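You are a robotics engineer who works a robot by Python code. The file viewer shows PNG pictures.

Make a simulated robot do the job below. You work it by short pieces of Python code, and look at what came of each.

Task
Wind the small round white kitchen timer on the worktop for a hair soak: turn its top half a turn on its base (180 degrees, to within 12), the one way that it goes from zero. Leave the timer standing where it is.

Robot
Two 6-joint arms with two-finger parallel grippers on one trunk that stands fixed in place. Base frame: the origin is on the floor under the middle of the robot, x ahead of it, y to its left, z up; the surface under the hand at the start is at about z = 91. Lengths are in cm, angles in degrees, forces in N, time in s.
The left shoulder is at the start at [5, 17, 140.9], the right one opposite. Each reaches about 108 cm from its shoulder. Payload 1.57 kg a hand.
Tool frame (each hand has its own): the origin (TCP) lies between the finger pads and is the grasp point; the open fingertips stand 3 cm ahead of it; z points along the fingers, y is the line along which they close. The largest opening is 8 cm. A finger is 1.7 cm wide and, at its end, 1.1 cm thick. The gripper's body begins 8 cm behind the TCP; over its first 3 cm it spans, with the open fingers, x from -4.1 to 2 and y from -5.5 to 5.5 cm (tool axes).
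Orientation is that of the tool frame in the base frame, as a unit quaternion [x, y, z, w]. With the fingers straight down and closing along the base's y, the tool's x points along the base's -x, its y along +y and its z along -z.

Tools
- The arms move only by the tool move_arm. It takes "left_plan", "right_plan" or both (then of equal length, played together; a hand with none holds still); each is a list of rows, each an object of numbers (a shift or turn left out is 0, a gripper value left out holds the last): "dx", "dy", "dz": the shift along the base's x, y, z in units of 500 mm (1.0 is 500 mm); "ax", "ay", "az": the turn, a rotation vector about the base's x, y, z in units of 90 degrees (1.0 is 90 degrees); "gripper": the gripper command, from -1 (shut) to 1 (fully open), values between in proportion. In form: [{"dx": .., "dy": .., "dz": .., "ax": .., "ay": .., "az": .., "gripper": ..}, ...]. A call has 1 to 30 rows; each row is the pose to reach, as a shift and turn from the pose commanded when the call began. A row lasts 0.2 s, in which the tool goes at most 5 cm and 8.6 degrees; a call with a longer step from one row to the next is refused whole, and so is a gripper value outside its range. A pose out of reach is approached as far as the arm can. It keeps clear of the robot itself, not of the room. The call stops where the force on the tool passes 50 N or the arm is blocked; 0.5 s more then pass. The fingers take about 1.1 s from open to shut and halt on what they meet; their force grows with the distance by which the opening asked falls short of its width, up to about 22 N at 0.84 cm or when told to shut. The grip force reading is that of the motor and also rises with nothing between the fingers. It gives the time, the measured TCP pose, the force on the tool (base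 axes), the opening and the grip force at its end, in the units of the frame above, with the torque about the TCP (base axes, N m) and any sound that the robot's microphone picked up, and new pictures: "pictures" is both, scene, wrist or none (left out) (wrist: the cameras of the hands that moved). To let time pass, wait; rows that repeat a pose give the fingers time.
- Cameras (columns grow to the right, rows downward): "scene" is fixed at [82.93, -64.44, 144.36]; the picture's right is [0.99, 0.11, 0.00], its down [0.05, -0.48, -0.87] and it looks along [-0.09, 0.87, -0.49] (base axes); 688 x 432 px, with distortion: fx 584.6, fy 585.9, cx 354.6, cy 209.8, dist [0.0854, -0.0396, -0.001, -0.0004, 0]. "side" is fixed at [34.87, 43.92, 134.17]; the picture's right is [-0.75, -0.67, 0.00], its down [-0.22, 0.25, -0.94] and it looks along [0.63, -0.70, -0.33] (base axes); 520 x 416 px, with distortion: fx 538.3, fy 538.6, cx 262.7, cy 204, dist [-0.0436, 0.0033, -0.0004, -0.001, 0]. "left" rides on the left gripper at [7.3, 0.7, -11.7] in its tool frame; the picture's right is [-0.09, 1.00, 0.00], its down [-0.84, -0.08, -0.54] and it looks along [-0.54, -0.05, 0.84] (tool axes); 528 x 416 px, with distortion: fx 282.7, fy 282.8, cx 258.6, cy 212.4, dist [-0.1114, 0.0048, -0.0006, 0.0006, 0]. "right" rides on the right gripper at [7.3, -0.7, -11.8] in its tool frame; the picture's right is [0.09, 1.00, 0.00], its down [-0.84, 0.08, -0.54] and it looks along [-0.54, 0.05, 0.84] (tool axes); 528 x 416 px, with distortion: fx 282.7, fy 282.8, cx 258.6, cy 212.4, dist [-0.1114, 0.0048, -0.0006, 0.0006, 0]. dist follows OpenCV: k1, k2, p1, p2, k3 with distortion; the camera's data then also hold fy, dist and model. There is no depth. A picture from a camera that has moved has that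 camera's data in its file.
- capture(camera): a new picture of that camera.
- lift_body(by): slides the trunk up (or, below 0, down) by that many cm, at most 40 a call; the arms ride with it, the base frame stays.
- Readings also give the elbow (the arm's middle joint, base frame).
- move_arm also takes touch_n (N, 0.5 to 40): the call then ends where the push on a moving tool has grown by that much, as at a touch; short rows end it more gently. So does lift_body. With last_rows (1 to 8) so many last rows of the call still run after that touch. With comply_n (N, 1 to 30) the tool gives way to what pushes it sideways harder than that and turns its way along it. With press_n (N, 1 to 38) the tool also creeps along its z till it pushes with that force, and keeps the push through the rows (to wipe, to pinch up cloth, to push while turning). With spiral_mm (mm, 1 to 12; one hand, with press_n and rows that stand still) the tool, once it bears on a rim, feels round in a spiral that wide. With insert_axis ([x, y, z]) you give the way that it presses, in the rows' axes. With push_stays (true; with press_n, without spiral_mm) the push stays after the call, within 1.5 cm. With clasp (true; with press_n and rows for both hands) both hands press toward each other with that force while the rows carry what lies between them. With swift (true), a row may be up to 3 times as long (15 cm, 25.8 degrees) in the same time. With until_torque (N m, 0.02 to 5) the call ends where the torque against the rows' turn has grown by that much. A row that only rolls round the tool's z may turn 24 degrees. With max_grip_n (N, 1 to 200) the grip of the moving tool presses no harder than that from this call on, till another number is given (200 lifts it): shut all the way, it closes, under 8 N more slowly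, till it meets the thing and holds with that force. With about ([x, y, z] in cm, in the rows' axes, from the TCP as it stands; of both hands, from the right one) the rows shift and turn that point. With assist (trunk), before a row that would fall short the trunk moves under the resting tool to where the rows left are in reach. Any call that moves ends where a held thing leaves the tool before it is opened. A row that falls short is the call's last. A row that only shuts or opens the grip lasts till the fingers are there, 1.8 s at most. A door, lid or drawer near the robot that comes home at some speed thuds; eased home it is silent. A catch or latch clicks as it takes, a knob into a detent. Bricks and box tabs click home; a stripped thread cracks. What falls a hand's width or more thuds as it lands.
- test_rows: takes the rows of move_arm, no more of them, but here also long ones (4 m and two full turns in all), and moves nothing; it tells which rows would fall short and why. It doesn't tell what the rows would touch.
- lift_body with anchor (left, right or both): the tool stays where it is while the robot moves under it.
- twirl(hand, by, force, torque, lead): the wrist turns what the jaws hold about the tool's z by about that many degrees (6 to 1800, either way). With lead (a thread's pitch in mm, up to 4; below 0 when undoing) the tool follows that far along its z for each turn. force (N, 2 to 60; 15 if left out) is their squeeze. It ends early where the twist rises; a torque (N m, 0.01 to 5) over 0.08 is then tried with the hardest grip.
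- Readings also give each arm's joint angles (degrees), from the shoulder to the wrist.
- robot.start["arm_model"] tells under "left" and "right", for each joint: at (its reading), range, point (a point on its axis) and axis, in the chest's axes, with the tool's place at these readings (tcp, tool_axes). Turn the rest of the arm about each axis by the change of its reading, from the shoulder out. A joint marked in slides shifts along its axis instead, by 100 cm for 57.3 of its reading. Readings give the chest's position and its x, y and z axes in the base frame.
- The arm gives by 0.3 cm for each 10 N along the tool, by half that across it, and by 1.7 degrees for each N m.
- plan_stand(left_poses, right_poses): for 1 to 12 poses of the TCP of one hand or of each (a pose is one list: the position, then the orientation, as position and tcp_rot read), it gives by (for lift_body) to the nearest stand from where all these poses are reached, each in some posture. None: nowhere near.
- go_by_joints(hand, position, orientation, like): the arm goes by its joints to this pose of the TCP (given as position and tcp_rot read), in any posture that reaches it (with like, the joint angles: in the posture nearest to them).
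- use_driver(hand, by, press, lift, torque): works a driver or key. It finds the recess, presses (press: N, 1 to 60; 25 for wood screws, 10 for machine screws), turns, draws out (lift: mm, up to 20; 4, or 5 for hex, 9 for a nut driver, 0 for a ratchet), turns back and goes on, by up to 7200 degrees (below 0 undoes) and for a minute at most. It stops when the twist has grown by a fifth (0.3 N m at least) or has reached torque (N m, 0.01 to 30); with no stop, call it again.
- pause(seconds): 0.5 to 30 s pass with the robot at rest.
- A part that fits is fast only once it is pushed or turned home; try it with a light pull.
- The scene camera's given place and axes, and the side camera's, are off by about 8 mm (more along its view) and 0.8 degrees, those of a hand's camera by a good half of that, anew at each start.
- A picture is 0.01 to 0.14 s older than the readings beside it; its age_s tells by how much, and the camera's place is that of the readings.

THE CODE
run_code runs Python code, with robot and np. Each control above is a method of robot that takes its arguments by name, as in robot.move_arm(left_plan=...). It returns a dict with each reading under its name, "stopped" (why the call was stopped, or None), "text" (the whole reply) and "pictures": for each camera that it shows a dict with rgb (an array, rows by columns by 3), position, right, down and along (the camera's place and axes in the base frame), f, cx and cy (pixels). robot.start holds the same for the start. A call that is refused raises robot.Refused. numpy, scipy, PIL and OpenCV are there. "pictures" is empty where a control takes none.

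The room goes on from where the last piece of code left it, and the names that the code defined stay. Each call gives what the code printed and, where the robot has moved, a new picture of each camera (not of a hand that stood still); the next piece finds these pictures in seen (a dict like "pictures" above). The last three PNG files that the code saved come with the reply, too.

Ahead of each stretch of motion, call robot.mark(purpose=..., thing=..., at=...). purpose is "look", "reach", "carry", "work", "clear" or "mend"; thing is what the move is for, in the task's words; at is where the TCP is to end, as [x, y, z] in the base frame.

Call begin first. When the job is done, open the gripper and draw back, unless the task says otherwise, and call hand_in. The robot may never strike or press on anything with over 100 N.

Request:
begin()

```text
The code runs in /workdir/runs/start0.
clock: 0.0
left_position: [79.37, 16.99, 118.81]
left_tcp_rot: [0.0, 1.0, 0.0, 0.0]
left_ft_force: [-0.2, -0.4, 0.9]
left_moment: [0.01, -0.04, 0.02]
left_opening: 8.01
left_grasp_force: 0.2
left_joint angles: [0.0, 0.0, 9.0, 10.6, 0.0, -90.0, 0.0]
left_elbow: [69.2, 17.18, 140.88]
right_position: [67.37, -25.29, 118.79]
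right_tcp_rot: [0.001, 1.0, 0.0, 0.0]
right_ft_force: [1.2, 0.2, -0.4]
right_moment: [-0.03, -0.02, 0.01]
right_opening: 8.01
right_grasp_force: 0.0
right_joint angles: [7.5, 0.0, 5.8, 7.3, 0.0, -90.0, -7.5]
right_elbow: [57.44, -24.04, 141.09]
trunk travel left (down, up): [-91.4, 5.6]
chest position: [0.16, 0.05, 140.86]
chest axes: [[1.0, 0.0, -0.0008], [0.0, 1.0, 0.0001], [0.0008, -0.0001, 1.0]]
at 0 s; pictures: scene, right, left, side
```

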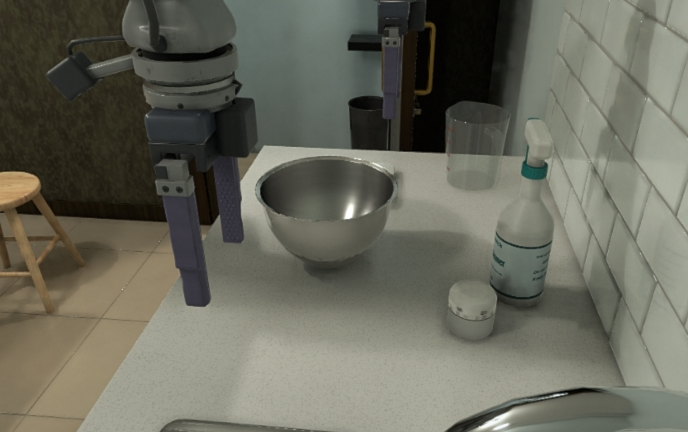

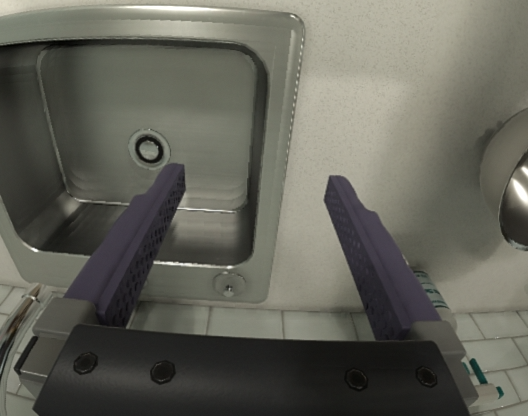

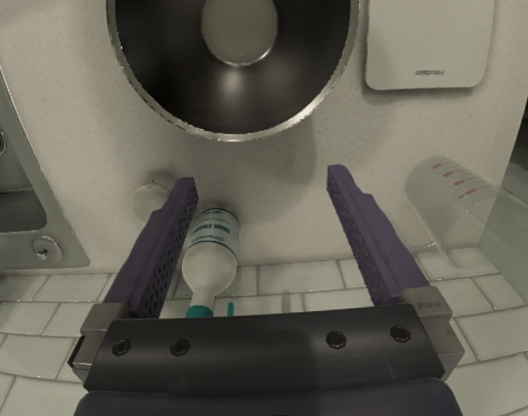

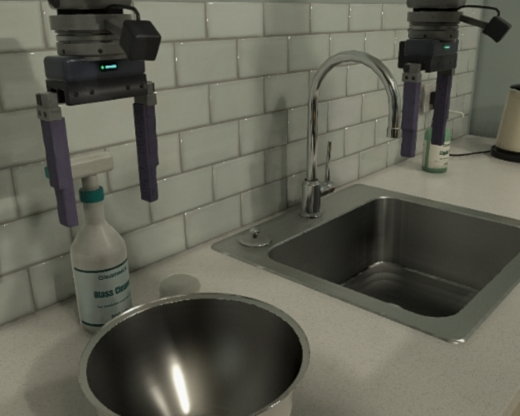

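```python
import cv2, json
from PIL import Image
S=robot.start
print(S.keys())
P=S['pictures']
for k,v in P.items():
    print(k,{a:(b if a!='rgb' else b.shape) for a,b in v.items()})
print(S['arm_model'])
def crop(p,box,s,name):
    im=Image.fromarray(p['rgb']).crop(box); im=im.resize((im.width*s,im.height*s),Image.BICUBIC); im.save(name)
crop(P['scene'],(430,260,530,350),10,'a.png')
crop(P['left'],(115,160,215,240),10,'b.png')
crop(P['side'],(140,255,220,315),10,'c.png')
```

```text
dict_keys(['stopped', 'text', 'clock', 'left_position', 'left_tcp_rot', 'left_ft_force', 'left_moment', 'left_opening', 'left_grasp_force', 'left_joint angles', 'left_elbow', 'right_position', 'right_tcp_rot', 'right_ft_force', 'right_moment', 'right_opening', 'right_grasp_force', 'right_joint angles', 'right_elbow', 'trunk travel left (down, up)', 'chest position', 'chest axes', 'pictures', 'arm_model'])
scene {'position': array([ 82.93, -64.44, 144.36]), 'right': array([0.9944, 0.1054, 0.    ]), 'down': array([ 0.0512, -0.4835, -0.8739]), 'along': array([-0.0921,  0.869 , -0.4862]), 'f': 584.6, 'cx': 354.6, 'cy': 209.8, 'fy': 585.9, 'dist': array([ 0.0854, -0.0396, -0.001 , -0.0004,  0.    ]), 'model': 'radial', 'age_s': 0.044, 'rgb': (432, 688, 3)}
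right {'position': array([ 60.  , -25.92, 130.4 ]), 'right': array([-9.170e-02,  9.958e-01,  9.000e-04]), 'down': array([0.8372, 0.0766, 0.5416]), 'along': array([ 0.5393,  0.0504, -0.8406]), 'f': 282.7, 'cx': 258.6, 'cy': 212.4, 'fy': 282.8, 'dist': array([-0.1114,  0.0048, -0.0006,  0.0006,  0.    ]), 'model': 'radial', 'age_s': 0.042, 'rgb': (416, 528, 3)}
left {'position': array([ 72.18,  17.56, 130.38]), 'right': array([9.260e-02, 9.957e-01, 9.000e-04]), 'down': array([ 0.8375, -0.0783,  0.5406]), 'along': array([ 0.5384, -0.0493, -0.8412]), 'f': 282.7, 'cx': 258.6, 'cy': 212.4, 'fy': 282.8, 'dist': array([-0.1114,  0.0048, -0.0006,  0.0006,  0.    ]), 'model': 'radial', 'age_s': 0.035, 'rgb': (416, 528, 3)}
side {'position': array([ 34.87,  43.92, 134.17]), 'right': array([-0.7469, -0.665 ,  0.    ]), 'down': array([-0.2223,  0.2497, -0.9425]), 'along': array([ 0.6267, -0.7039, -0.3343]), 'f': 538.3, 'cx': 262.7, 'cy': 204.0, 'fy': 538.6, 'dist': array([-0.0436,  0.0033, -0.0004, -0.001 ,  0.    ]), 'model': 'radial', 'age_s': 0.031, 'rgb': (416, 520, 3)}
{'left': {'at': [0.0, 0.0, 8.99, 10.64, 0.0, -90.0, 0.0], 'range': [[-107.0, 107.0], [0.0, 0.0], [0.0, 14.0], [0.0, 14.0], [-164.0, 164.0], [-115.0, 115.0], [-172.0, 172.0]], 'point': [[4.9, 17.02, -10.93], [4.89, 17.02, 0.07], [48.58, 17.02, 0.1], [69.15, 17.02, 0.12], [69.15, 17.02, 0.12], [79.15, 17.02, 0.13], [79.15, 17.02, -6.37]], 'axis': [[-0.0008, 0.0001, 1.0], [0.0, 0.0, 0.0], [1.0, 0.0, 0.0008], [1.0, 0.0, 0.0008], [-1.0, 0.0, -0.0008], [0.0, -1.0, 0.0001], [-0.0007, 0.0001, 1.0]], 'slides': [False, False, True, True, False, False, False], 'tcp': [79.16, 17.01, -21.87], 'tool_axes': [[-1.0, 0.0, -0.0007], [0.0, 1.0, -0.0001], [0.0007, -0.0001, -1.0]]}, 'right': {'at': [7.52, 0.0, 5.76, 7.31, 0.0, -90.0,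 -7.52], 'range': [[-107.0, 107.0], [0.0, 0.0], [0.0, 14.0], [0.0, 14.0], [-164.0, 164.0], [-115.0, 115.0], [-172.0, 172.0]], 'point': [[4.9, -16.98, -10.93], [4.89, -16.98, 0.07], [42.62, -21.96, 0.1], [57.25, -23.9, 0.12], [57.25, -23.9, 0.12], [67.17, -25.2, 0.12], [67.17, -25.21, -6.38]], 'axis': [[0.0008, -0.0001, -1.0], [0.0, 0.0, 0.0], [0.9914, -0.1309, 0.0008], [0.9914, -0.1309, 0.0008], [0.9914, -0.1309, 0.0008], [-0.1309, -0.9914, 0.0001], [0.0007, -0.0002, -1.0]], 'slides': [False, False, True, True, False, False, False], 'tcp': [67.18, -25.21, -21.88], 'tool_axes': [[-1.0, 0.0, -0.0007], [0.0, 1.0, -0.0002], [0.0007, -0.0002, -1.0]]}}
at 0 s; pictures: a.png, b.png, c.png
```

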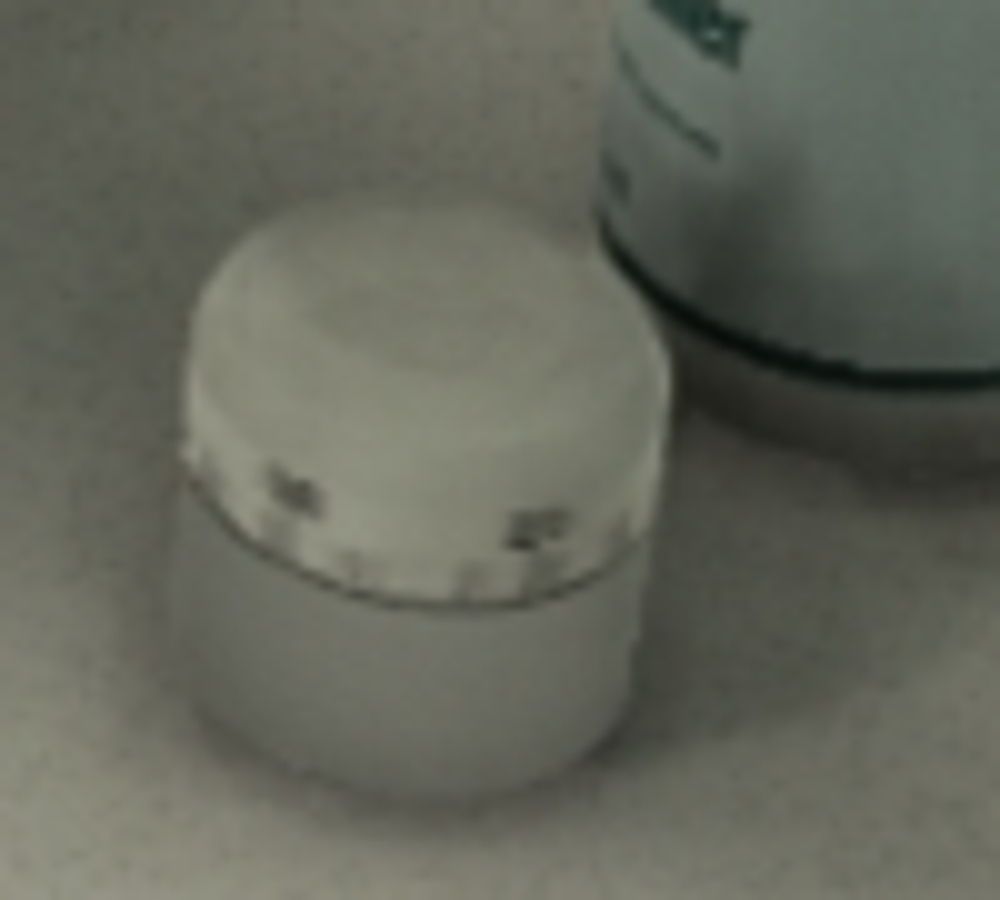

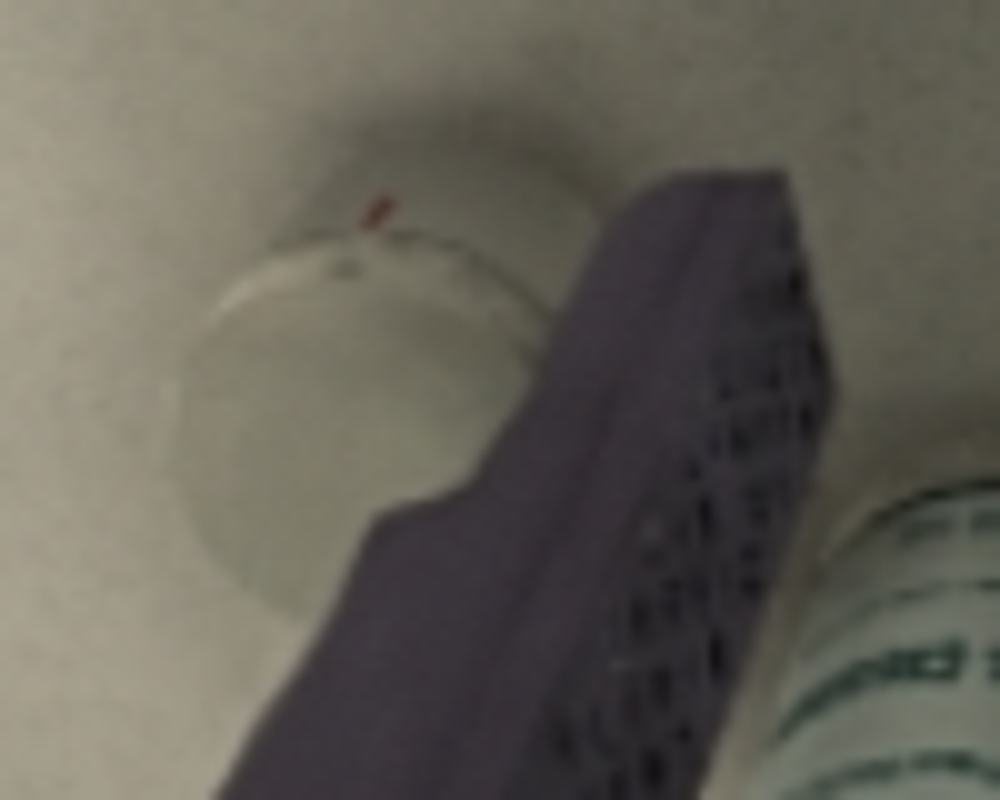

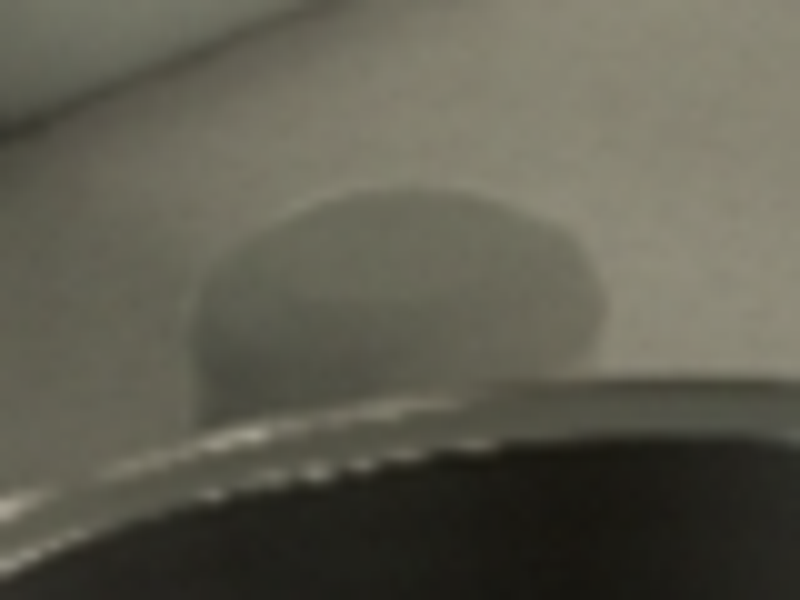

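```python
from scipy.spatial.transform import Rotation as R
from scipy.optimize import least_squares
def Kof(p): return np.array([[p['f'],0,p['cx']],[0,p.get('fy',p['f']),p['cy']],[0,0,1.]])
def Rof(p): return np.array([p['right'],p['down'],p['along']])
def ray(p,u,v):
    n=cv2.undistortPointsIter(np.array([[[u,v]]],float),Kof(p),np.array(p['dist'],float),None,None,(3,100,1e-9))[0,0]
    d=Rof(p).T@np.array([n[0],n[1],1]); return np.array(p['position'],float),d/np.linalg.norm(d)
def proj(p,X):
    X=np.atleast_2d(X).astype(float); Xc=(X-p['position'])@Rof(p).T
    return cv2.projectPoints(Xc,np.zeros(3),np.zeros(3),Kof(p),np.array(p['dist'],float))[0][:,0]
def onz(p,u,v,z):
    o,d=ray(p,u,v); return o+d*(z-o[2])/d[2]
def tri(obs):
    A=np.zeros((3,3));b=np.zeros(3)
    rs=[ray(*o) for o in obs]
    for o,d in rs:
        M=np.eye(3)-np.outer(d,d);A+=M;b+=M@o
    X=np.linalg.solve(A,b)
    return X,[np.linalg.norm(np.cross(X-o,d)).round(2) for o,d in rs]
np.set_printoptions(precision=2,suppress=True)
sc,le,si,ri=P['scene'],P['left'],P['side'],P['right']
print('top',tri([(sc,472.5,290.5),(le,151,205),(si,179.5,281)]))
print(tri([(sc,472.5,290.5),(le,151,205)]),tri([(sc,472.5,290.5),(si,179.5,281)]))
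print('bottom front',onz(sc,473,339.5,91))
print('bottle teal',tri([(sc,534,171),(le,199,311),(si,92,194)]))
print('bottle base front',onz(sc,520,307,91))
for n in ['scene','left','side','right']:
    im=Image.fromarray(P[n]['rgb']); im.resize((im.width*2,im.height*2),Image.BICUBIC).save(n+'2.png')
crop(sc,(420,100,620,360),4,'a.png')
crop(si,(20,120,240,360),4,'b.png')
crop(le,(100,140,300,340),5,'c.png')
```

```text
top (array([91.37, -0.15, 96.86]), [np.float64(0.54), np.float64(0.7), np.float64(0.73)])
(array([91.63,  0.39, 96.46]), [np.float64(0.37), np.float64(0.37)]) (array([91.53, -0.79, 97.18]), [np.float64(0.4), np.float64(0.4)])
bottom front [92.31 -2.79 91.  ]
bottle teal (array([ 98.46,   8.  , 110.64]), [np.float64(0.7), np.float64(0.97), np.float64(0.56)])
bottle base front [99.48  4.91 91.  ]
at 0 s; pictures: a.png, b.png, c.png
```

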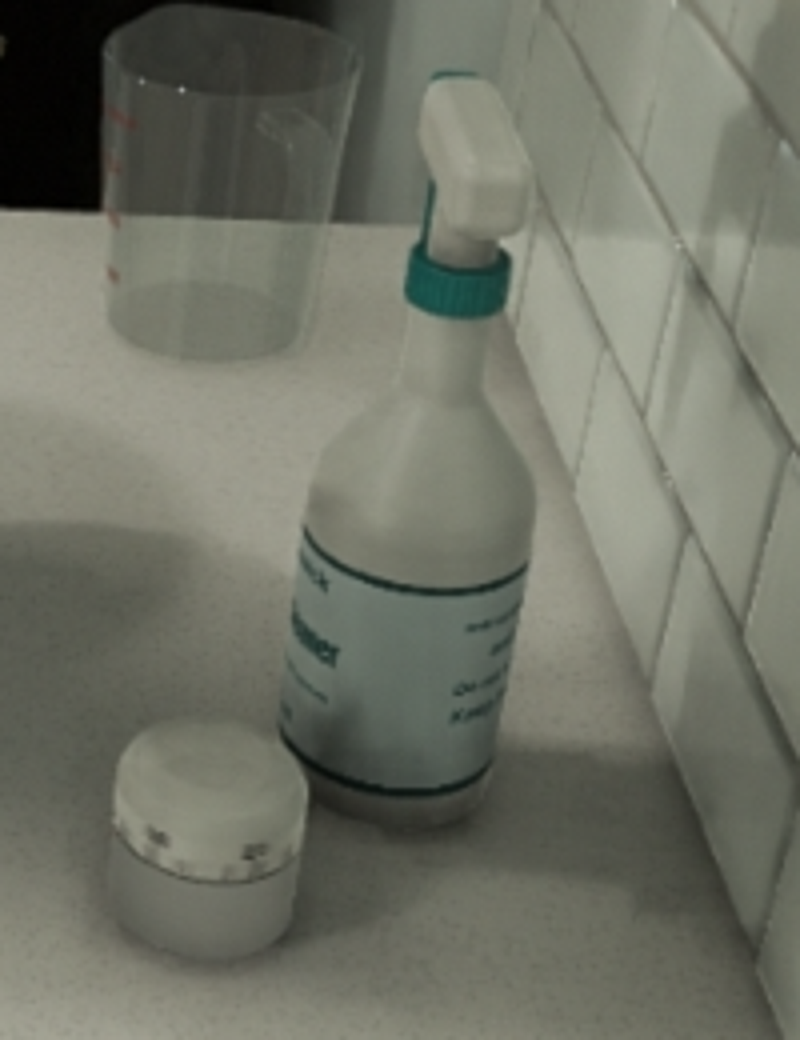

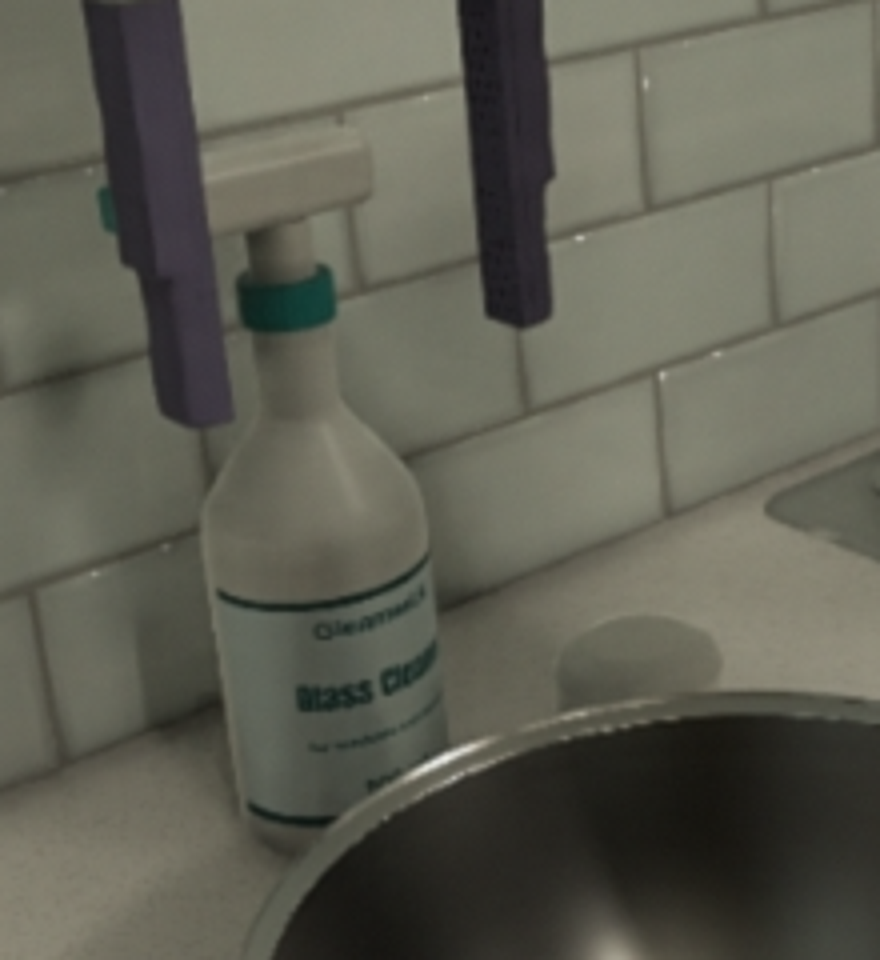

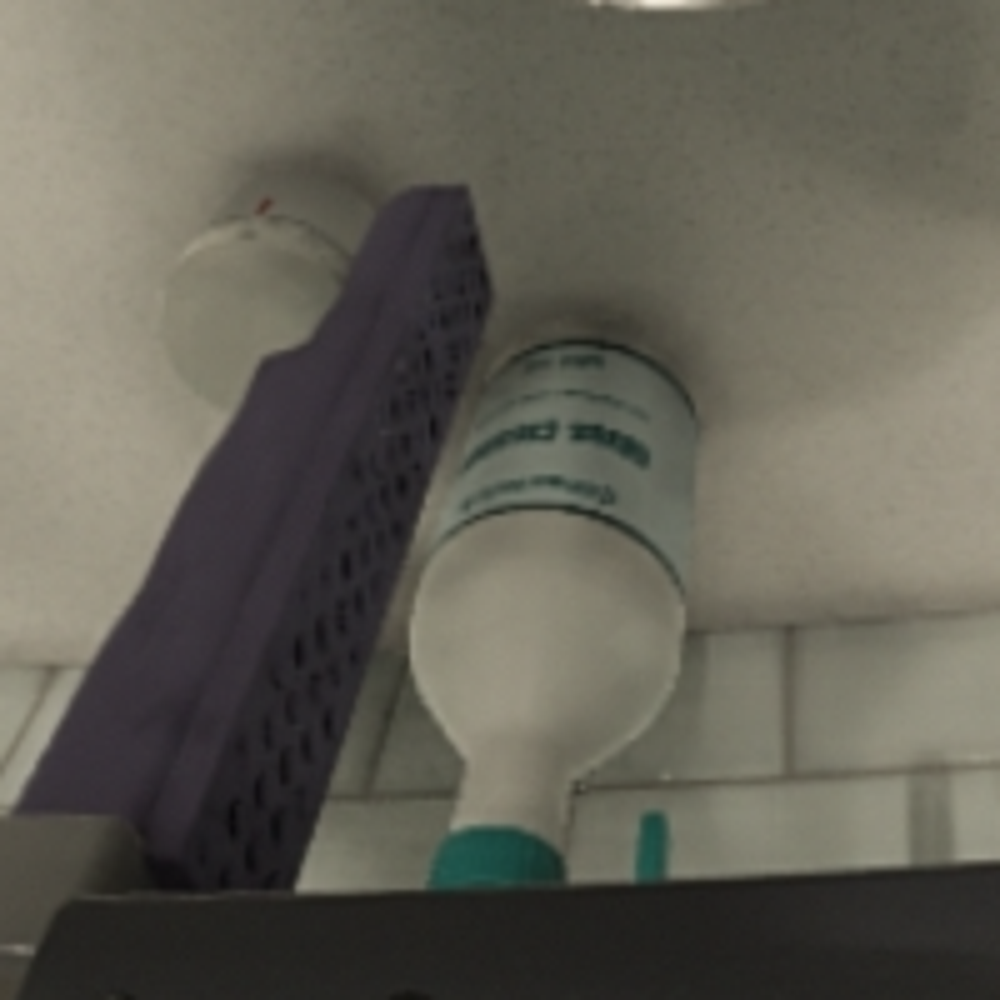

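```python
def avg(cam,n=8):
    ps=[robot.capture(camera=cam)['pictures'][cam] for _ in range(n)]
    p=dict(ps[-1]); p['f32']=np.mean([q['rgb'].astype(np.float32) for q in ps],0); p['rgb']=p['f32'].round().astype(np.uint8); return p
A0={c:avg(c) for c in ['scene','left','side','right']}
def crop2(p,box,s,name,pts=None,stretch=True):
    a=p.get('f32',p['rgb'].astype(np.float32))[box[1]:box[3],box[0]:box[2]]
    a=cv2.resize(a,None,fx=s,fy=s,interpolation=cv2.INTER_CUBIC)
    if stretch:
        lo,hi=np.percentile(a,[1,99.8]); a=(a-lo)/(hi-lo)*255
    a=np.ascontiguousarray(np.clip(a,0,255).astype(np.uint8))
    if pts is not None:
        for u,v in pts: cv2.circle(a,(int(round((u-box[0]+.5)*s-.5)),int(round((v-box[1]+.5)*s-.5))),2,(255,0,0),-1)
    Image.fromarray(a).save(name)
crop2(A0['scene'],(435,270,510,350),12,'a.png')
# bowl rim
obs=[(sc,256,190),(sc,398,187),(sc,326,156),(sc,326,222),(le,107,10),(le,240,141),(le,363,20),(le,150,105),(le,320,108),(si,80,365),(si,310,355),(si,205,293)]
def res(x): return [np.linalg.norm(onz(p,u,v,x[2])[:2]-x[:2])-x[3] for p,u,v in obs]
r=least_squares(res,[70,14,102,11]);print('bowl',r.x,r.fun)
print('wall',onz(sc,610,345,91),onz(sc,565,225,91))
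print('scale',onz(le,366,88,93),onz(le,485,88,93))
print('jug',onz(sc,472,180,91),onz(le,432,178,91))
print('head rear top',tri([(sc,542,145),(si,110,155)]))
print('tap',onz(si,312,216,91))
print(robot.test_rows(right_plan=[dict(dx=24.3/50,dy=25.3/50,dz=0,az=140/90)])['text'])
print(robot.test_rows(right_plan=[dict(dx=24.3/50,dy=25.3/50,dz=-14/50,az=140/90)])['text'])
print(robot.test_rows(right_plan=[dict(dx=24.3/50,dy=25.3/50,dz=-14/50,az=140/90)],left_plan=[dict(dx=8/50,dy=6/50,dz=-14/50,az=-60/90)])['text'])
print(robot.test_rows(right_plan=[dict(dz=-3/50)])['text'])
```

```text
bowl [ 69.82  15.51 103.61  10.95] [-0.46  0.36  0.35  0.17 -0.59  0.16 -0.04 -0.11  0.27 -0.84  0.82 -0.09]
wall [109.95  -1.74  91.  ] [110.58  29.33  91.  ]
scale [78.77 30.61 93.  ] [79.21 47.43 93.  ]
jug [95.53 45.99 91.  ] [93.46 43.57 91.  ]
head rear top (array([ 98.53,   4.24, 116.03]), [np.float64(0.26), np.float64(0.26)])
tap [102.09 -48.33  91.  ]
right hand would fall short: row 1 (row 1: joint 2, 3 at its end (1 is at the shoulder); short by 1.5 cm and 5.0 degrees; no clear posture reaches the last pose from here; with assist the robot looks for a place from which the rows are in reach)
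right hand would fall short: row 1 (row 1: the arm can't take that pose from this posture; short by 37.4 cm and 139.0 degrees; no clear posture reaches the last pose from here; with assist the robot looks for a place from which the rows are in reach)
left hand would fall short: row 1 (row 1: the arm can't take that pose from this posture; short by 17.1 cm and 59.0 degrees; no clear posture reaches the last pose from here; with assist the robot looks for a place from which the rows are in reach)
right hand would fall short: row 1 (row 1: the arm can't take that pose from this posture; short by 37.4 cm and 139.0 degrees; no clear posture reaches the last pose from here; with assist the robot looks for a place from which the rows are in reach)
right hand would fall short: row 1 (row 1: the arm can't take that pose from this posture; short by 2.9 cm and 0.0 degrees; no clear posture reaches the last pose from here; with assist the robot looks for a place from which the rows are in reach)
at 0 s; pictures: scene, side, a.png
```

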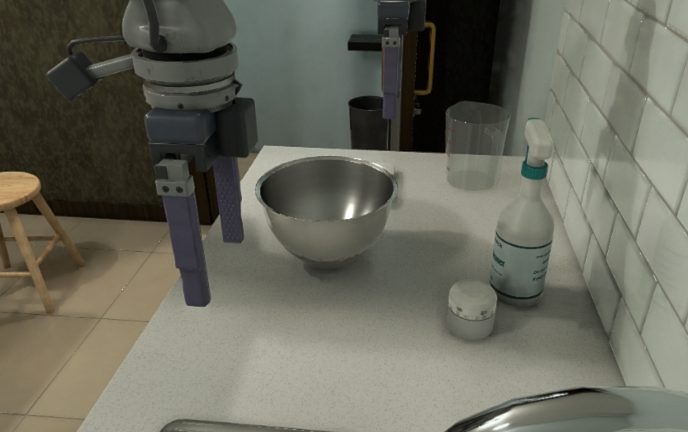

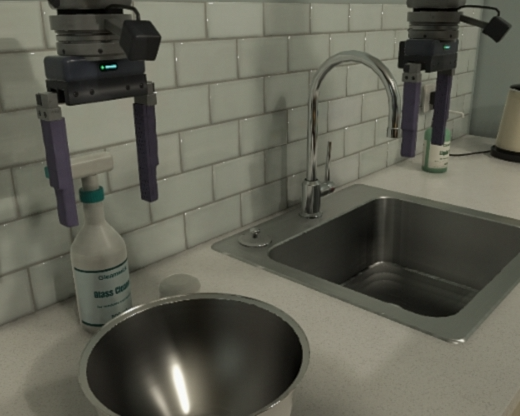

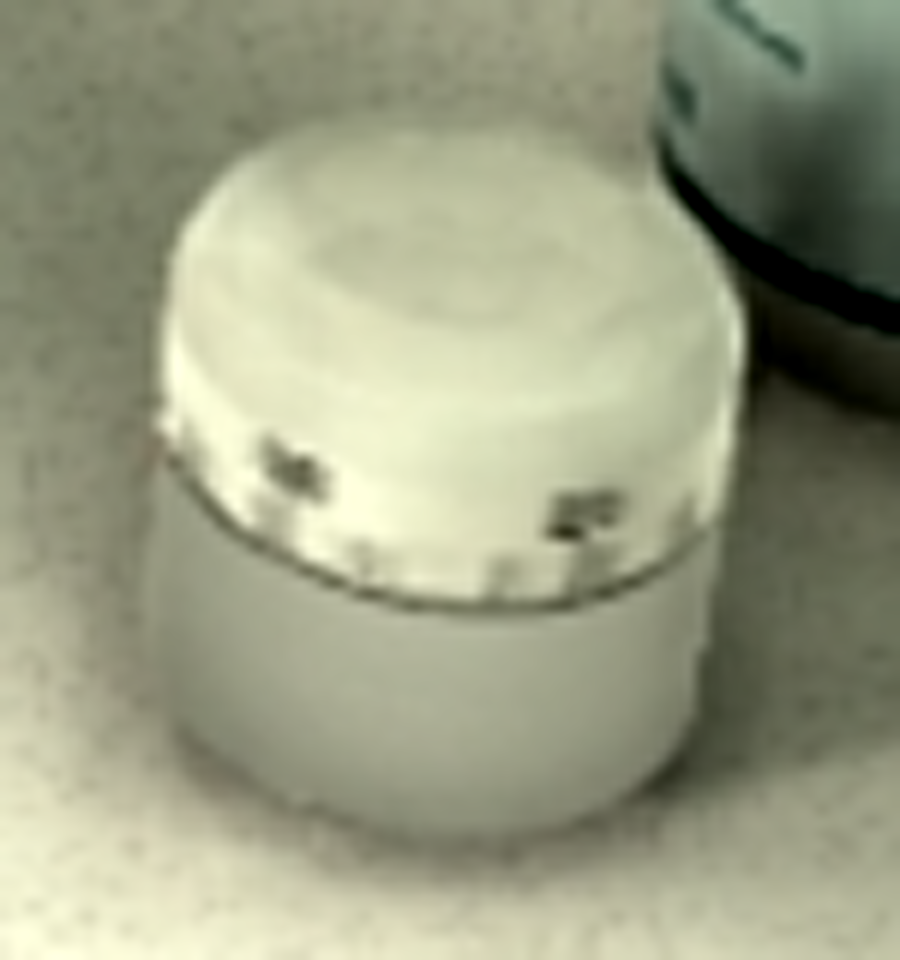

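```python
rp=np.array(S['right_position']);lp=np.array(S['left_position'])
for x in [88,89,90,90.5,91,91.5,92,92.5,93]:
    for az in [0,140]:
        print(x,az,robot.test_rows(right_plan=[dict(dx=(x-rp[0])/50,dy=(0-rp[1])/50,az=az/90)])['text'][:140])
for x in [90,91,92]:
    print('L',x,robot.test_rows(left_plan=[dict(dx=(x-lp[0])/50,dy=(0-lp[1])/50)])['text'][:140])
for x in [90,91,91.5,92,92.5,93]:
    print(x,robot.plan_stand(right_poses=[[x,0,97.5,0,1,0,0]])['text'])
```

```text
88 0 every row is in reach
88 140 every row is in reach
89 0 every row is in reach
89 140 every row is in reach
90 0 every row is in reach
90 140 every row is in reach
90.5 0 every row is in reach
90.5 140 every row is in reach
91 0 every row is in reach
91 140 right hand would fall short: row 1 (row 1: joint 2, 3 at its end (1 is at the shoulder); short by 0.8 cm and 3.0 degrees; no clear posture r
91.5 0 right hand would fall short: row 1 (row 1: joint 2, 3 at its end (1 is at the shoulder); short by 0.8 cm and 0.0 degrees; no clear posture r
91.5 140 right hand would fall short: row 1 (row 1: joint 2, 3 at its end (1 is at the shoulder); short by 1.5 cm and 5.0 degrees; no clear posture r
92 0 right hand would fall short: row 1 (row 1: joint 2, 3 at its end (1 is at the shoulder); short by 1.6 cm and 0.0 degrees; no clear posture r
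92 140 right hand would fall short: row 1 (row 1: joint 2, 3 at its end (1 is at the shoulder); short by 2.2 cm and 8.0 degrees; no clear posture r
92.5 0 right hand would fall short: row 1 (row 1: joint 2, 3 at its end (1 is at the shoulder); short by 2.2 cm and 0.0 degrees; no clear posture r
92.5 140 right hand would fall short: row 1 (row 1: joint 2, 3 at its end (1 is at the shoulder); short by 2.8 cm and 11.0 degrees; no clear posture 
93 0 right hand would fall short: row 1 (row 1: joint 2, 3 at its end (1 is at the shoulder); short by 2.7 cm and 0.0 degrees; no clear posture r
93 140 right hand would fall short: row 1 (row 1: joint 2, 3 at its end (1 is at the shoulder); short by 2.9 cm and 11.0 degrees; no clear posture 
L 90 every row is in reach
L 91 every row is in reach
L 92 left hand would fall short: row 1 (row 1: joint 2, 3 at its end (1 is at the shoulder); short by 1.2 cm and 0.0 degrees; no clear posture re
90 by: None
91 by: None
91.5 by: None
92 by: None
92.5 by: None
93 by: None
at 0 s; pictures: scene, side
```

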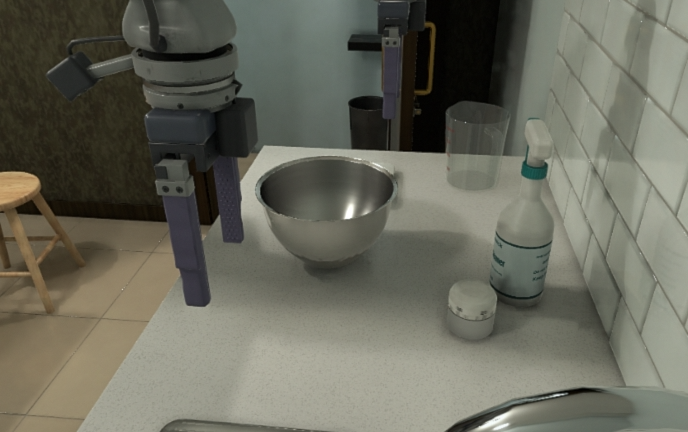

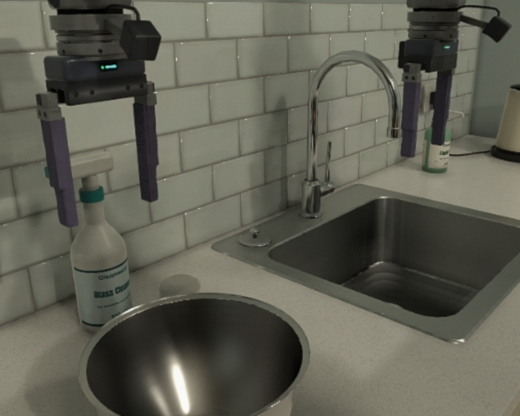

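```python
def tips(pos,q,op):
    Rm=R.from_quat(q).as_matrix(); out=[]
    for s in (-1,1):
        for y in (op/2,op/2+1.1):
            for x in (-.85,.85): out.append(np.array(pos)+Rm@np.array([x,s*y,3]))
    return np.array(out)
TR=tips(rp,S['right_tcp_rot'],8.0);TL=tips(lp,S['left_tcp_rot'],8.0)
def sheet(items,name,s=8,h=25):
    tiles=[]
    for p,pts in items:
        c=pts.mean(0).round().astype(int); box=(c[0]-h,c[1]-h,c[0]+h,c[1]+h)
        crop2(p,box,s,'/tmp/t.png',pts); tiles.append(np.array(Image.open('/tmp/t.png'))); print(box,pts.round(1).tolist())
    while len(tiles)%4: tiles.append(tiles[0]*0)
    Image.fromarray(np.vstack([np.hstack(tiles[i:i+4]) for i in range(0,len(tiles),4)])).save(name)
it=[]
for c,T in [('scene',TR),('scene',TL),('side',TR),('side',TL),('right',TR),('left',TL)]:
    for k in (0,4): it.append((A0[c],proj(A0[c],T[k:k+4])))
sheet(it,'a.png')
```

```text
(np.int64(176), np.int64(282), np.int64(226), np.int64(332)) [[214.1, 302.7], [192.7, 301.4], [209.5, 311.8], [187.6, 310.4]]
(np.int64(210), np.int64(218), np.int64(260), np.int64(268)) [[242.6, 247.1], [224.0, 246.1], [245.9, 240.7], [227.7, 239.6]]
(np.int64(363), np.int64(95), np.int64(413), np.int64(145)) [[393.9, 118.7], [381.7, 118.2], [393.6, 121.5], [381.2, 121.0]]
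(np.int64(366), np.int64(74), np.int64(416), np.int64(124)) [[396.5, 100.0], [385.2, 99.7], [396.8, 97.7], [385.6, 97.3]]
(np.int64(407), np.int64(122), np.int64(457), np.int64(172)) [[424.8, 146.9], [435.7, 148.8], [428.1, 145.6], [438.9, 147.4]]
(np.int64(377), np.int64(134), np.int64(427), np.int64(184)) [[398.3, 157.1], [409.7, 159.2], [394.4, 158.6], [405.8, 160.8]]
(np.int64(120), np.int64(175), np.int64(170), np.int64(225)) [[135.8, 199.2], [145.7, 202.8], [144.4, 196.7], [154.3, 200.2]]
(np.int64(40), np.int64(199), np.int64(90), np.int64(249)) [[65.9, 219.8], [75.3, 224.2], [55.1, 223.0], [64.4, 227.5]]
(np.int64(154), np.int64(151), np.int64(204), np.int64(201)) [[188.7, 190.4], [187.6, 163.7], [170.2, 189.0], [168.2, 162.2]]
(np.int64(309), np.int64(164), np.int64(359), np.int64(214)) [[322.3, 201.3], [328.6, 175.8], [339.9, 202.8], [347.0, 177.5]]
(np.int64(158), np.int64(162), np.int64(208), np.int64(212)) [[194.8, 199.3], [188.5, 173.4], [177.1, 200.8], [169.9, 175.2]]
(np.int64(315), np.int64(149), np.int64(365), np.int64(199)) [[329.5, 188.3], [330.6, 161.2], [348.1, 186.8], [350.3, 159.7]]
at 0 s; pictures: t.png, a.png
```

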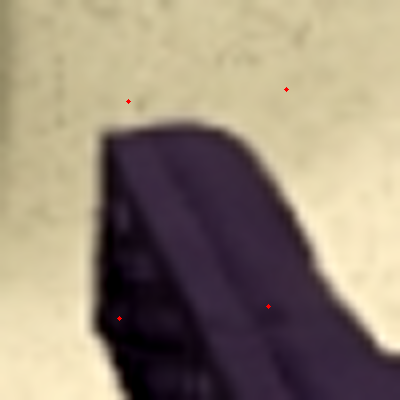

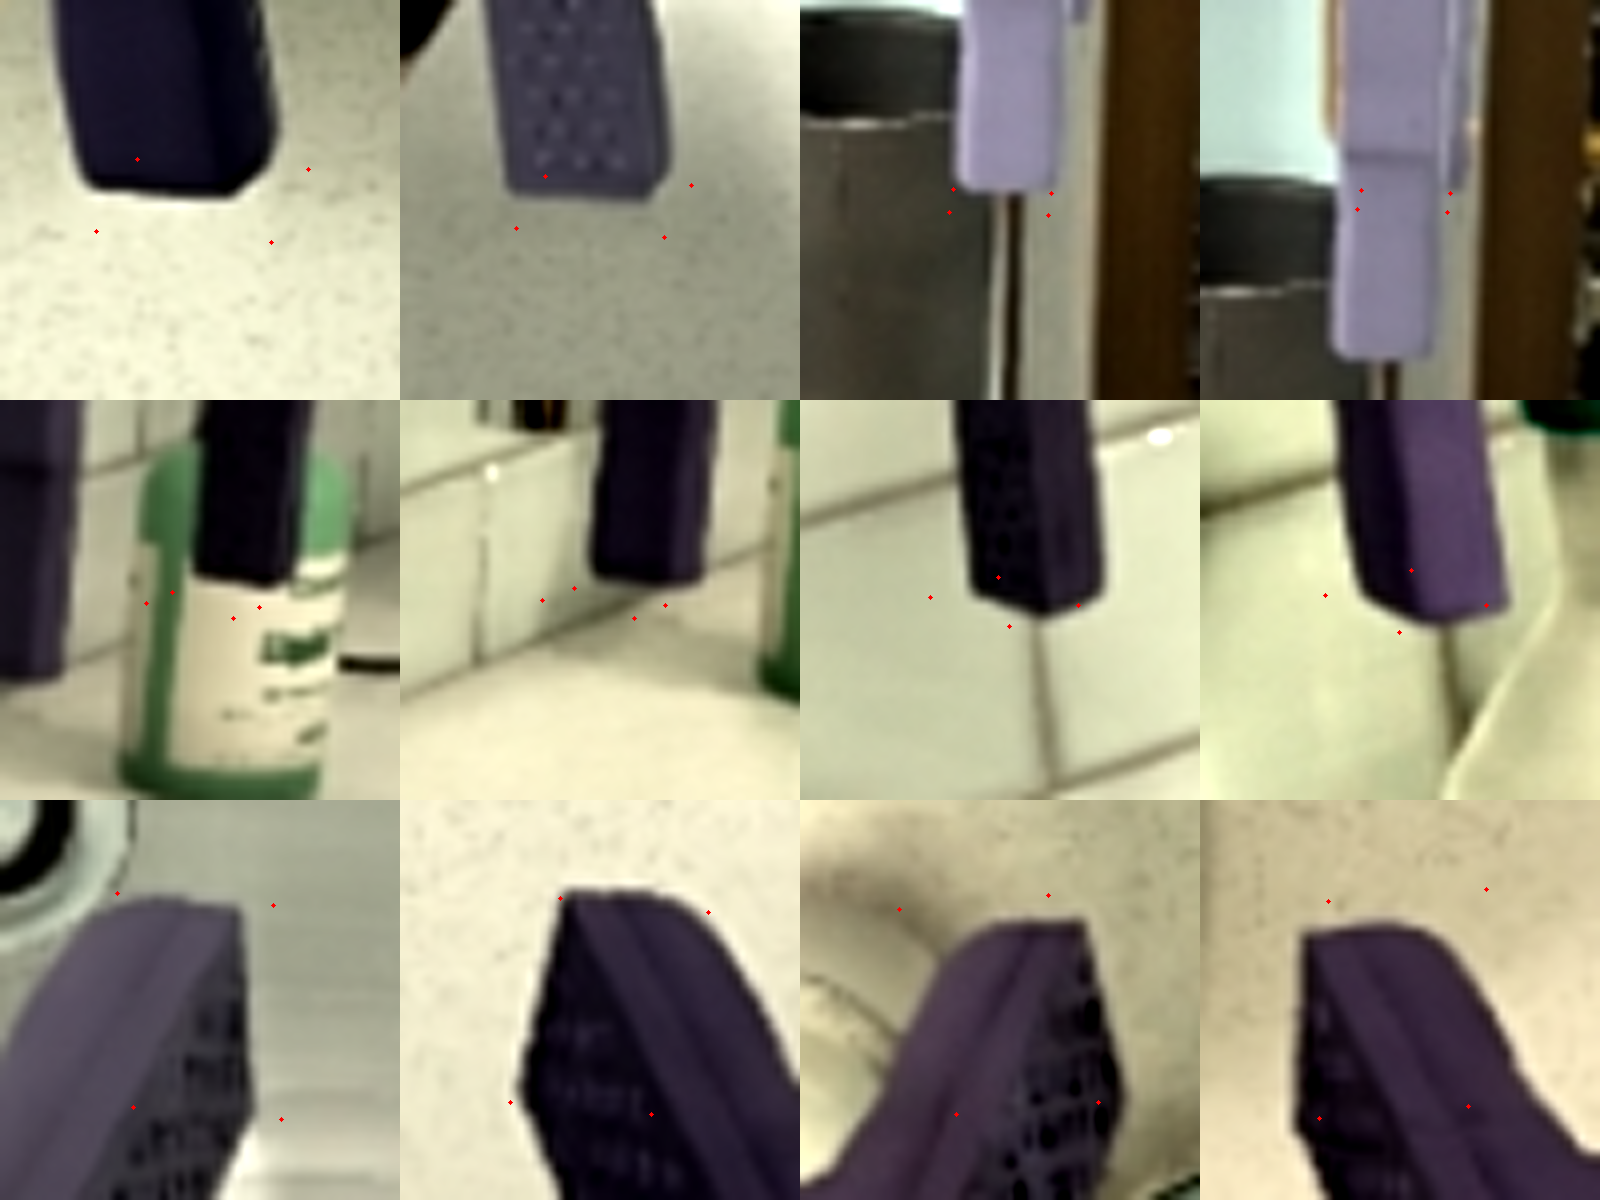

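```python
def T(pos,q,v): return np.array(pos)+R.from_quat(q).apply(v)
qR,qL=S['right_tcp_rot'],S['left_tcp_rot']; w=.77
known=[('scene',T(rp,qR,[0,-5,3]),(195.6,305.7)),('scene',T(rp,qR,[0,4,3]),(232.1,242.4)),('scene',T(lp,qL,[0,-5,3]),(388.2,118.4)),
('side',T(rp,qR,[0,-4,3]),(435.7,144.4)),('side',T(rp,qR,[0,5,3]),(405.6,156.3)),('side',T(lp,qL,[0,-4,3]),(145.5,200.05)),('side',T(lp,qL,[0,4.5,3]),(68.95,223.8)),
('right',T(rp,qR,[w,-4,3]),(183.6,164.3)),('right',T(rp,qR,[-w,-4,3]),(185.3,189.6)),('right',T(rp,qR,[w,4,3]),(329.2,174.8)),('right',T(rp,qR,[-w,4,3]),(323.6,199.2)),
('left',T(lp,qL,[w,-4,3]),(193.1,176.6)),('left',T(lp,qL,[-w,-4,3]),(198.6,199.7)),('left',T(lp,qL,[w,4,3]),(327.6,165.1)),('left',T(lp,qL,[-w,4,3]),(326.6,189.2))]
def adj(p,d):
    q=dict(p); M=Rof(p); U,_,Vt=np.linalg.svd(M); M=U@Vt
    q['position']=p['position']+M.T@d[:3]; M2=R.from_rotvec(np.radians(d[3:6])).as_matrix()@M
    q['right'],q['down'],q['along']=M2; return q
it=[(A0['right'],np.array([[229,289.]])),(A0['left'],np.array([[44,250.]])),(A0['side'],np.array([[254,236.]])),(A0['scene'],np.array([[534,171.]])),(A0['side'],np.array([[92,194.]])),(A0['left'],np.array([[199,305.]])),(A0['side'],np.array([[180,285.]])),(A0['left'],np.array([[154,198.]]))]
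sheet(it,'a.png')
```

```text
(np.int64(204), np.int64(264), np.int64(254), np.int64(314)) [[229.0, 289.0]]
(np.int64(19), np.int64(225), np.int64(69), np.int64(275)) [[44.0, 250.0]]
(np.int64(229), np.int64(211), np.int64(279), np.int64(261)) [[254.0, 236.0]]
(np.int64(509), np.int64(146), np.int64(559), np.int64(196)) [[534.0, 171.0]]
(np.int64(67), np.int64(169), np.int64(117), np.int64(219)) [[92.0, 194.0]]
(np.int64(174), np.int64(280), np.int64(224), np.int64(330)) [[199.0, 305.0]]
(np.int64(155), np.int64(260), np.int64(205), np.int64(310)) [[180.0, 285.0]]
(np.int64(129), np.int64(173), np.int64(179), np.int64(223)) [[154.0, 198.0]]
at 0 s; pictures: t.png, a.png
```

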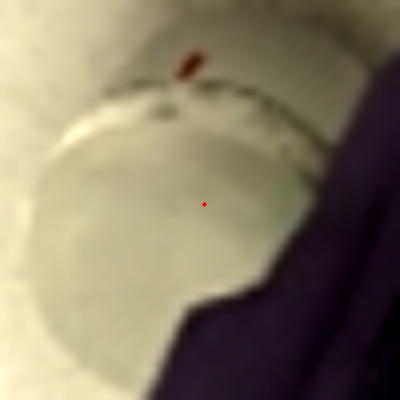

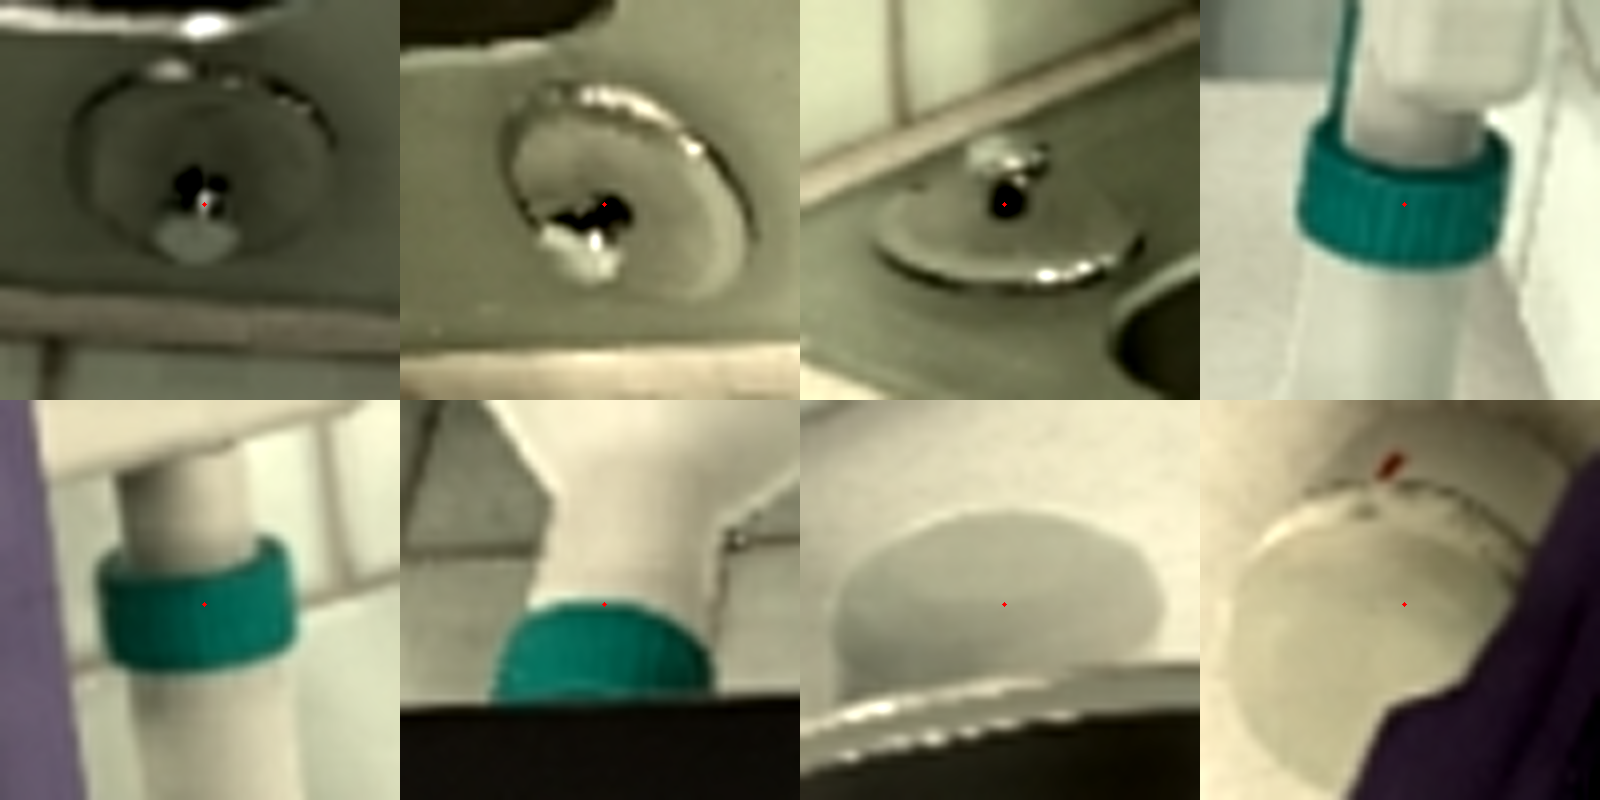

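```python
def px(b0,b1,s,pts): return [(b0+(x+.5)/s-.5,b1+(y+.5)/s-.5) for x,y in pts]
cams=['scene','side','left','right']
common={'knob':[('right',px(204,264,8,[(197,236)])[0]),('left',px(19,225,8,[(178,250)])[0]),('side',px(229,211,8,[(206,158)])[0])],
'plug':[('right',px(204,264,8,[(204,165)])[0]),('left',px(19,225,8,[(228,192)])[0]),('side',px(229,211,8,[(208,232)])[0])],
'teal':[('scene',px(509,146,8,[(204,185)])[0]),('side',px(67,169,8,[(197,202)])[0])]}
seam=[('scene',q) for q in px(435,270,12,[(172,460),(205,505),(255,545),(330,585),(410,606),(490,610),(570,600),(640,575),(700,535)])]+[('left',q) for q in px(129,173,8,[(110,94),(150,84),(210,88),(252,103),(290,130),(325,165)])]
bot=[('scene',q) for q in px(435,270,12,[(190,735),(260,790),(360,828),(460,838),(560,818),(640,775)])]+[('left',q) for q in px(115,160,10,[(400,135),(480,135),(550,165),(595,210)])]
sil=[('scene',q) for q in px(435,270,12,[(160,360),(746,345),(733,450),(712,610)])]+[('side',q) for q in px(155,260,8,[(32,230),(38,290),(366,205)])]
def resid(x,show=False):
    C={c:adj(A0[c],x[6*i:6*i+6]) for i,c in enumerate(cams)}; r=[]
    for i,c in enumerate(cams):
        k=1 if i<2 else .6
        r+=list(x[6*i:6*i+6]/(k*np.array([.5,.5,1,.5,.5,.5])))
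    for c,X,uv in known: r+=list((proj(C[c],X)[0]-uv)/(.7 if c in('scene','side') else 1))
    for j,(n,o) in enumerate(common.items()):
        for c,uv in o: r+=list((proj(C[c],x[29+3*j:32+3*j])[0]-uv)/.7)
    cx,cy,rad,zs,zb=x[24:29]
    for c,uv in seam: r.append((np.linalg.norm(onz(C[c],*uv,zs)[:2]-[cx,cy])-rad)/.08)
    for c,uv in bot: r.append((np.linalg.norm(onz(C[c],*uv,zb)[:2]-[cx,cy])-rad)/.15)
    for c,uv in sil:
        o,d=ray(C[c],*uv); n=np.array([-d[1],d[0]])/np.hypot(d[0],d[1]); r.append((abs(n@(np.array([cx,cy])-o[:2]))-rad)/.08)
    return np.array(r)
x0=np.r_[np.zeros(24),91.6,0,3.2,94.5,91,np.concatenate([tri([(A0[c],*uv) for c,uv in o])[0] for o in common.values()])]
r=least_squares(resid,x0);xb=r.x
print(xb[:24].reshape(4,6),xb[24:29],xb[29:]);print(r.fun); print(np.sqrt(np.diag(np.linalg.inv(r.jac.T@r.jac)))[24:29])
C={c:adj(A0[c],xb[6*i:6*i+6]) for i,c in enumerate(cams)}
def oncyl(p,u,v,c,rad):
    o,d=ray(p,u,v); a=d[:2]@d[:2]; e=o[:2]-c; b=e@d[:2]; t=(-b-np.sqrt(max(0,b*b-a*(e@e-rad*rad))))/a; X=o+t*d
    return round(np.degrees(np.arctan2(X[1]-c[1],X[0]-c[0]))%360,1),round(X[2],2)
print('mark',oncyl(C['left'],*px(129,173,8,[(191,66)])[0],xb[24:26],xb[26]+.03),'zero',oncyl(C['left'],*px(129,173,8,[(166,111)])[0],xb[24:26],xb[26]))
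for q in px(435,270,12,[(293,468),(585,515),(450,410)]): print(oncyl(C['scene'],*q,xb[24:26],xb[26]))
print('top',tri([(C['scene'],472.8,291),(C['side'],179.5,280)]))
print('head rear',tri([(C['scene'],542,145),(C['side'],110,155)]))
```

```text
[[ 0.32  0.42  0.45 -0.06  0.29  0.11]
 [-0.12 -0.14  0.45  0.3   0.39 -0.37]
 [ 0.01 -0.13 -0.83  0.35  0.16  0.12]
 [ 0.07  0.03  0.53 -0.13  0.   -0.28]] [91.75 -0.44  3.1  94.56 91.33] [102.22 -27.83  93.4  102.15 -27.82  91.31  98.81   8.04 110.97]
[ 0.65  0.84  0.45 -0.12  0.57  0.23 -0.24 -0.28  0.45  0.6   0.78 -0.73
  0.03 -0.43 -1.39  1.17  0.52  0.39  0.22  0.1   0.89 -0.45  0.01 -0.95
  0.67  0.18 -0.7   0.14  0.23 -0.49 -0.08 -0.01  0.29  0.29 -1.2   0.29
  0.72 -0.42  0.27 -0.41 -0.18 -0.64  0.04  0.83 -0.12  0.37 -0.18  0.24
 -0.45 -0.73  0.16  0.46  0.28 -0.47 -0.06 -0.48 -0.1  -0.   -0.41 -0.34
  0.08  0.17 -0.58  0.11 -0.3   0.57 -0.13  0.22 -0.15 -0.22 -0.01  0.11
  0.17  0.85  0.79  0.1  -0.39 -0.64  0.12 -0.03 -0.02 -0.07 -0.2  -1.08
 -1.02 -0.39 -0.14 -0.15 -0.43 -1.09 -1.04  0.55  1.51  1.69  0.98 -0.01
  0.38  0.61  0.8  -0.03 -0.22 -1.  ]
[0.11 0.09 0.03 0.14 0.16]
mark (np.float64(170.1), np.float64(93.92)) zero (np.float64(168.4), np.float64(95.63))
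(np.float64(234.2), np.float64(95.82))
(np.float64(293.7), np.float64(95.73))
(np.float64(264.2), np.float64(97.18))
top (array([91.76, -0.48, 96.92]), [np.float64(0.0), np.float64(0.0)])
head rear (array([ 98.55,   4.65, 115.73]), [np.float64(0.01), np.float64(0.01)])
at 0 s; pictures: none, as the robot has not moved
```

```python
R0=R.from_quat([0,1,0,0]); ctr=xb[24:26].copy()
def Rz(a): return R.from_euler('z',a,degrees=True)
def ori(camaz,tilt): return Rz(camaz-180)*R.from_euler('y',-tilt,degrees=True)*R0
TILT=5.5
Rg=ori(236,TILT); print(Rg.as_matrix())
pg=np.r_[ctr-2.2*Rg.apply([0,0,1])[:2],rp[2]+22*(1-np.cos(np.radians(TILT)))];print(pg)
def row(p0,Ra,p1,Rb,g=None):
    d=(np.array(p1)-p0)/50; a=(Rb*Ra.inv()).as_rotvec(degrees=True)/90
    o=dict(dx=d[0],dy=d[1],dz=d[2],ax=a[0],ay=a[1],az=a[2]); o={k:float(v) for k,v in o.items()}
    if g is not None:o['gripper']=float(g)
    return o
def ease(n):
    t=np.arange(1,n+1)/n; return t*t*(3-2*t)
def about(p,Ra,ang,c):
    c3=np.r_[c,0]; return c3+Rz(ang).apply(p-c3),Rz(ang)*Ra
for lx,ly,la in [(86.5,18,0),(86.5,19.5,-12),(86.5,21,-15)]:
    pl=np.array([lx,ly,lp[2]]);Rl=Rz(la)*R0
    rr=[row(rp,R0,pg,Rg)]+[row(rp,R0,*about(pg,Rg,-a,ctr)) for a in range(6,91,6)]
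    print(robot.test_rows(right_plan=rr,left_plan=[row(lp,R0,pl,Rl)]*len(rr))['text'])
    q=dict(C['left']);q['position']=pl+Rz(la).apply(q['position']-lp)
    for k in('right','down','along'):q[k]=Rz(la).apply(q[k])
    print(proj(q,[[*ctr,94.5],[*ctr,97],[ctr[0]-3.1,ctr[1]+.4,94]]))
```

```text
[[-0.56 -0.83  0.05]
 [-0.83  0.56  0.08]
 [-0.1   0.   -1.  ]]
[ 91.63  -0.62 118.89]
every row is in reach
[[132.78 158.05]
 [125.76 165.28]
 [130.04 135.35]]
every row is in reach
[[141.45 183.42]
 [135.29 191.63]
 [134.59 162.79]]
every row is in reach
[[138.32 191.87]
 [132.16 200.36]
 [130.46 172.07]]
at 0 s; pictures: scene, side
```

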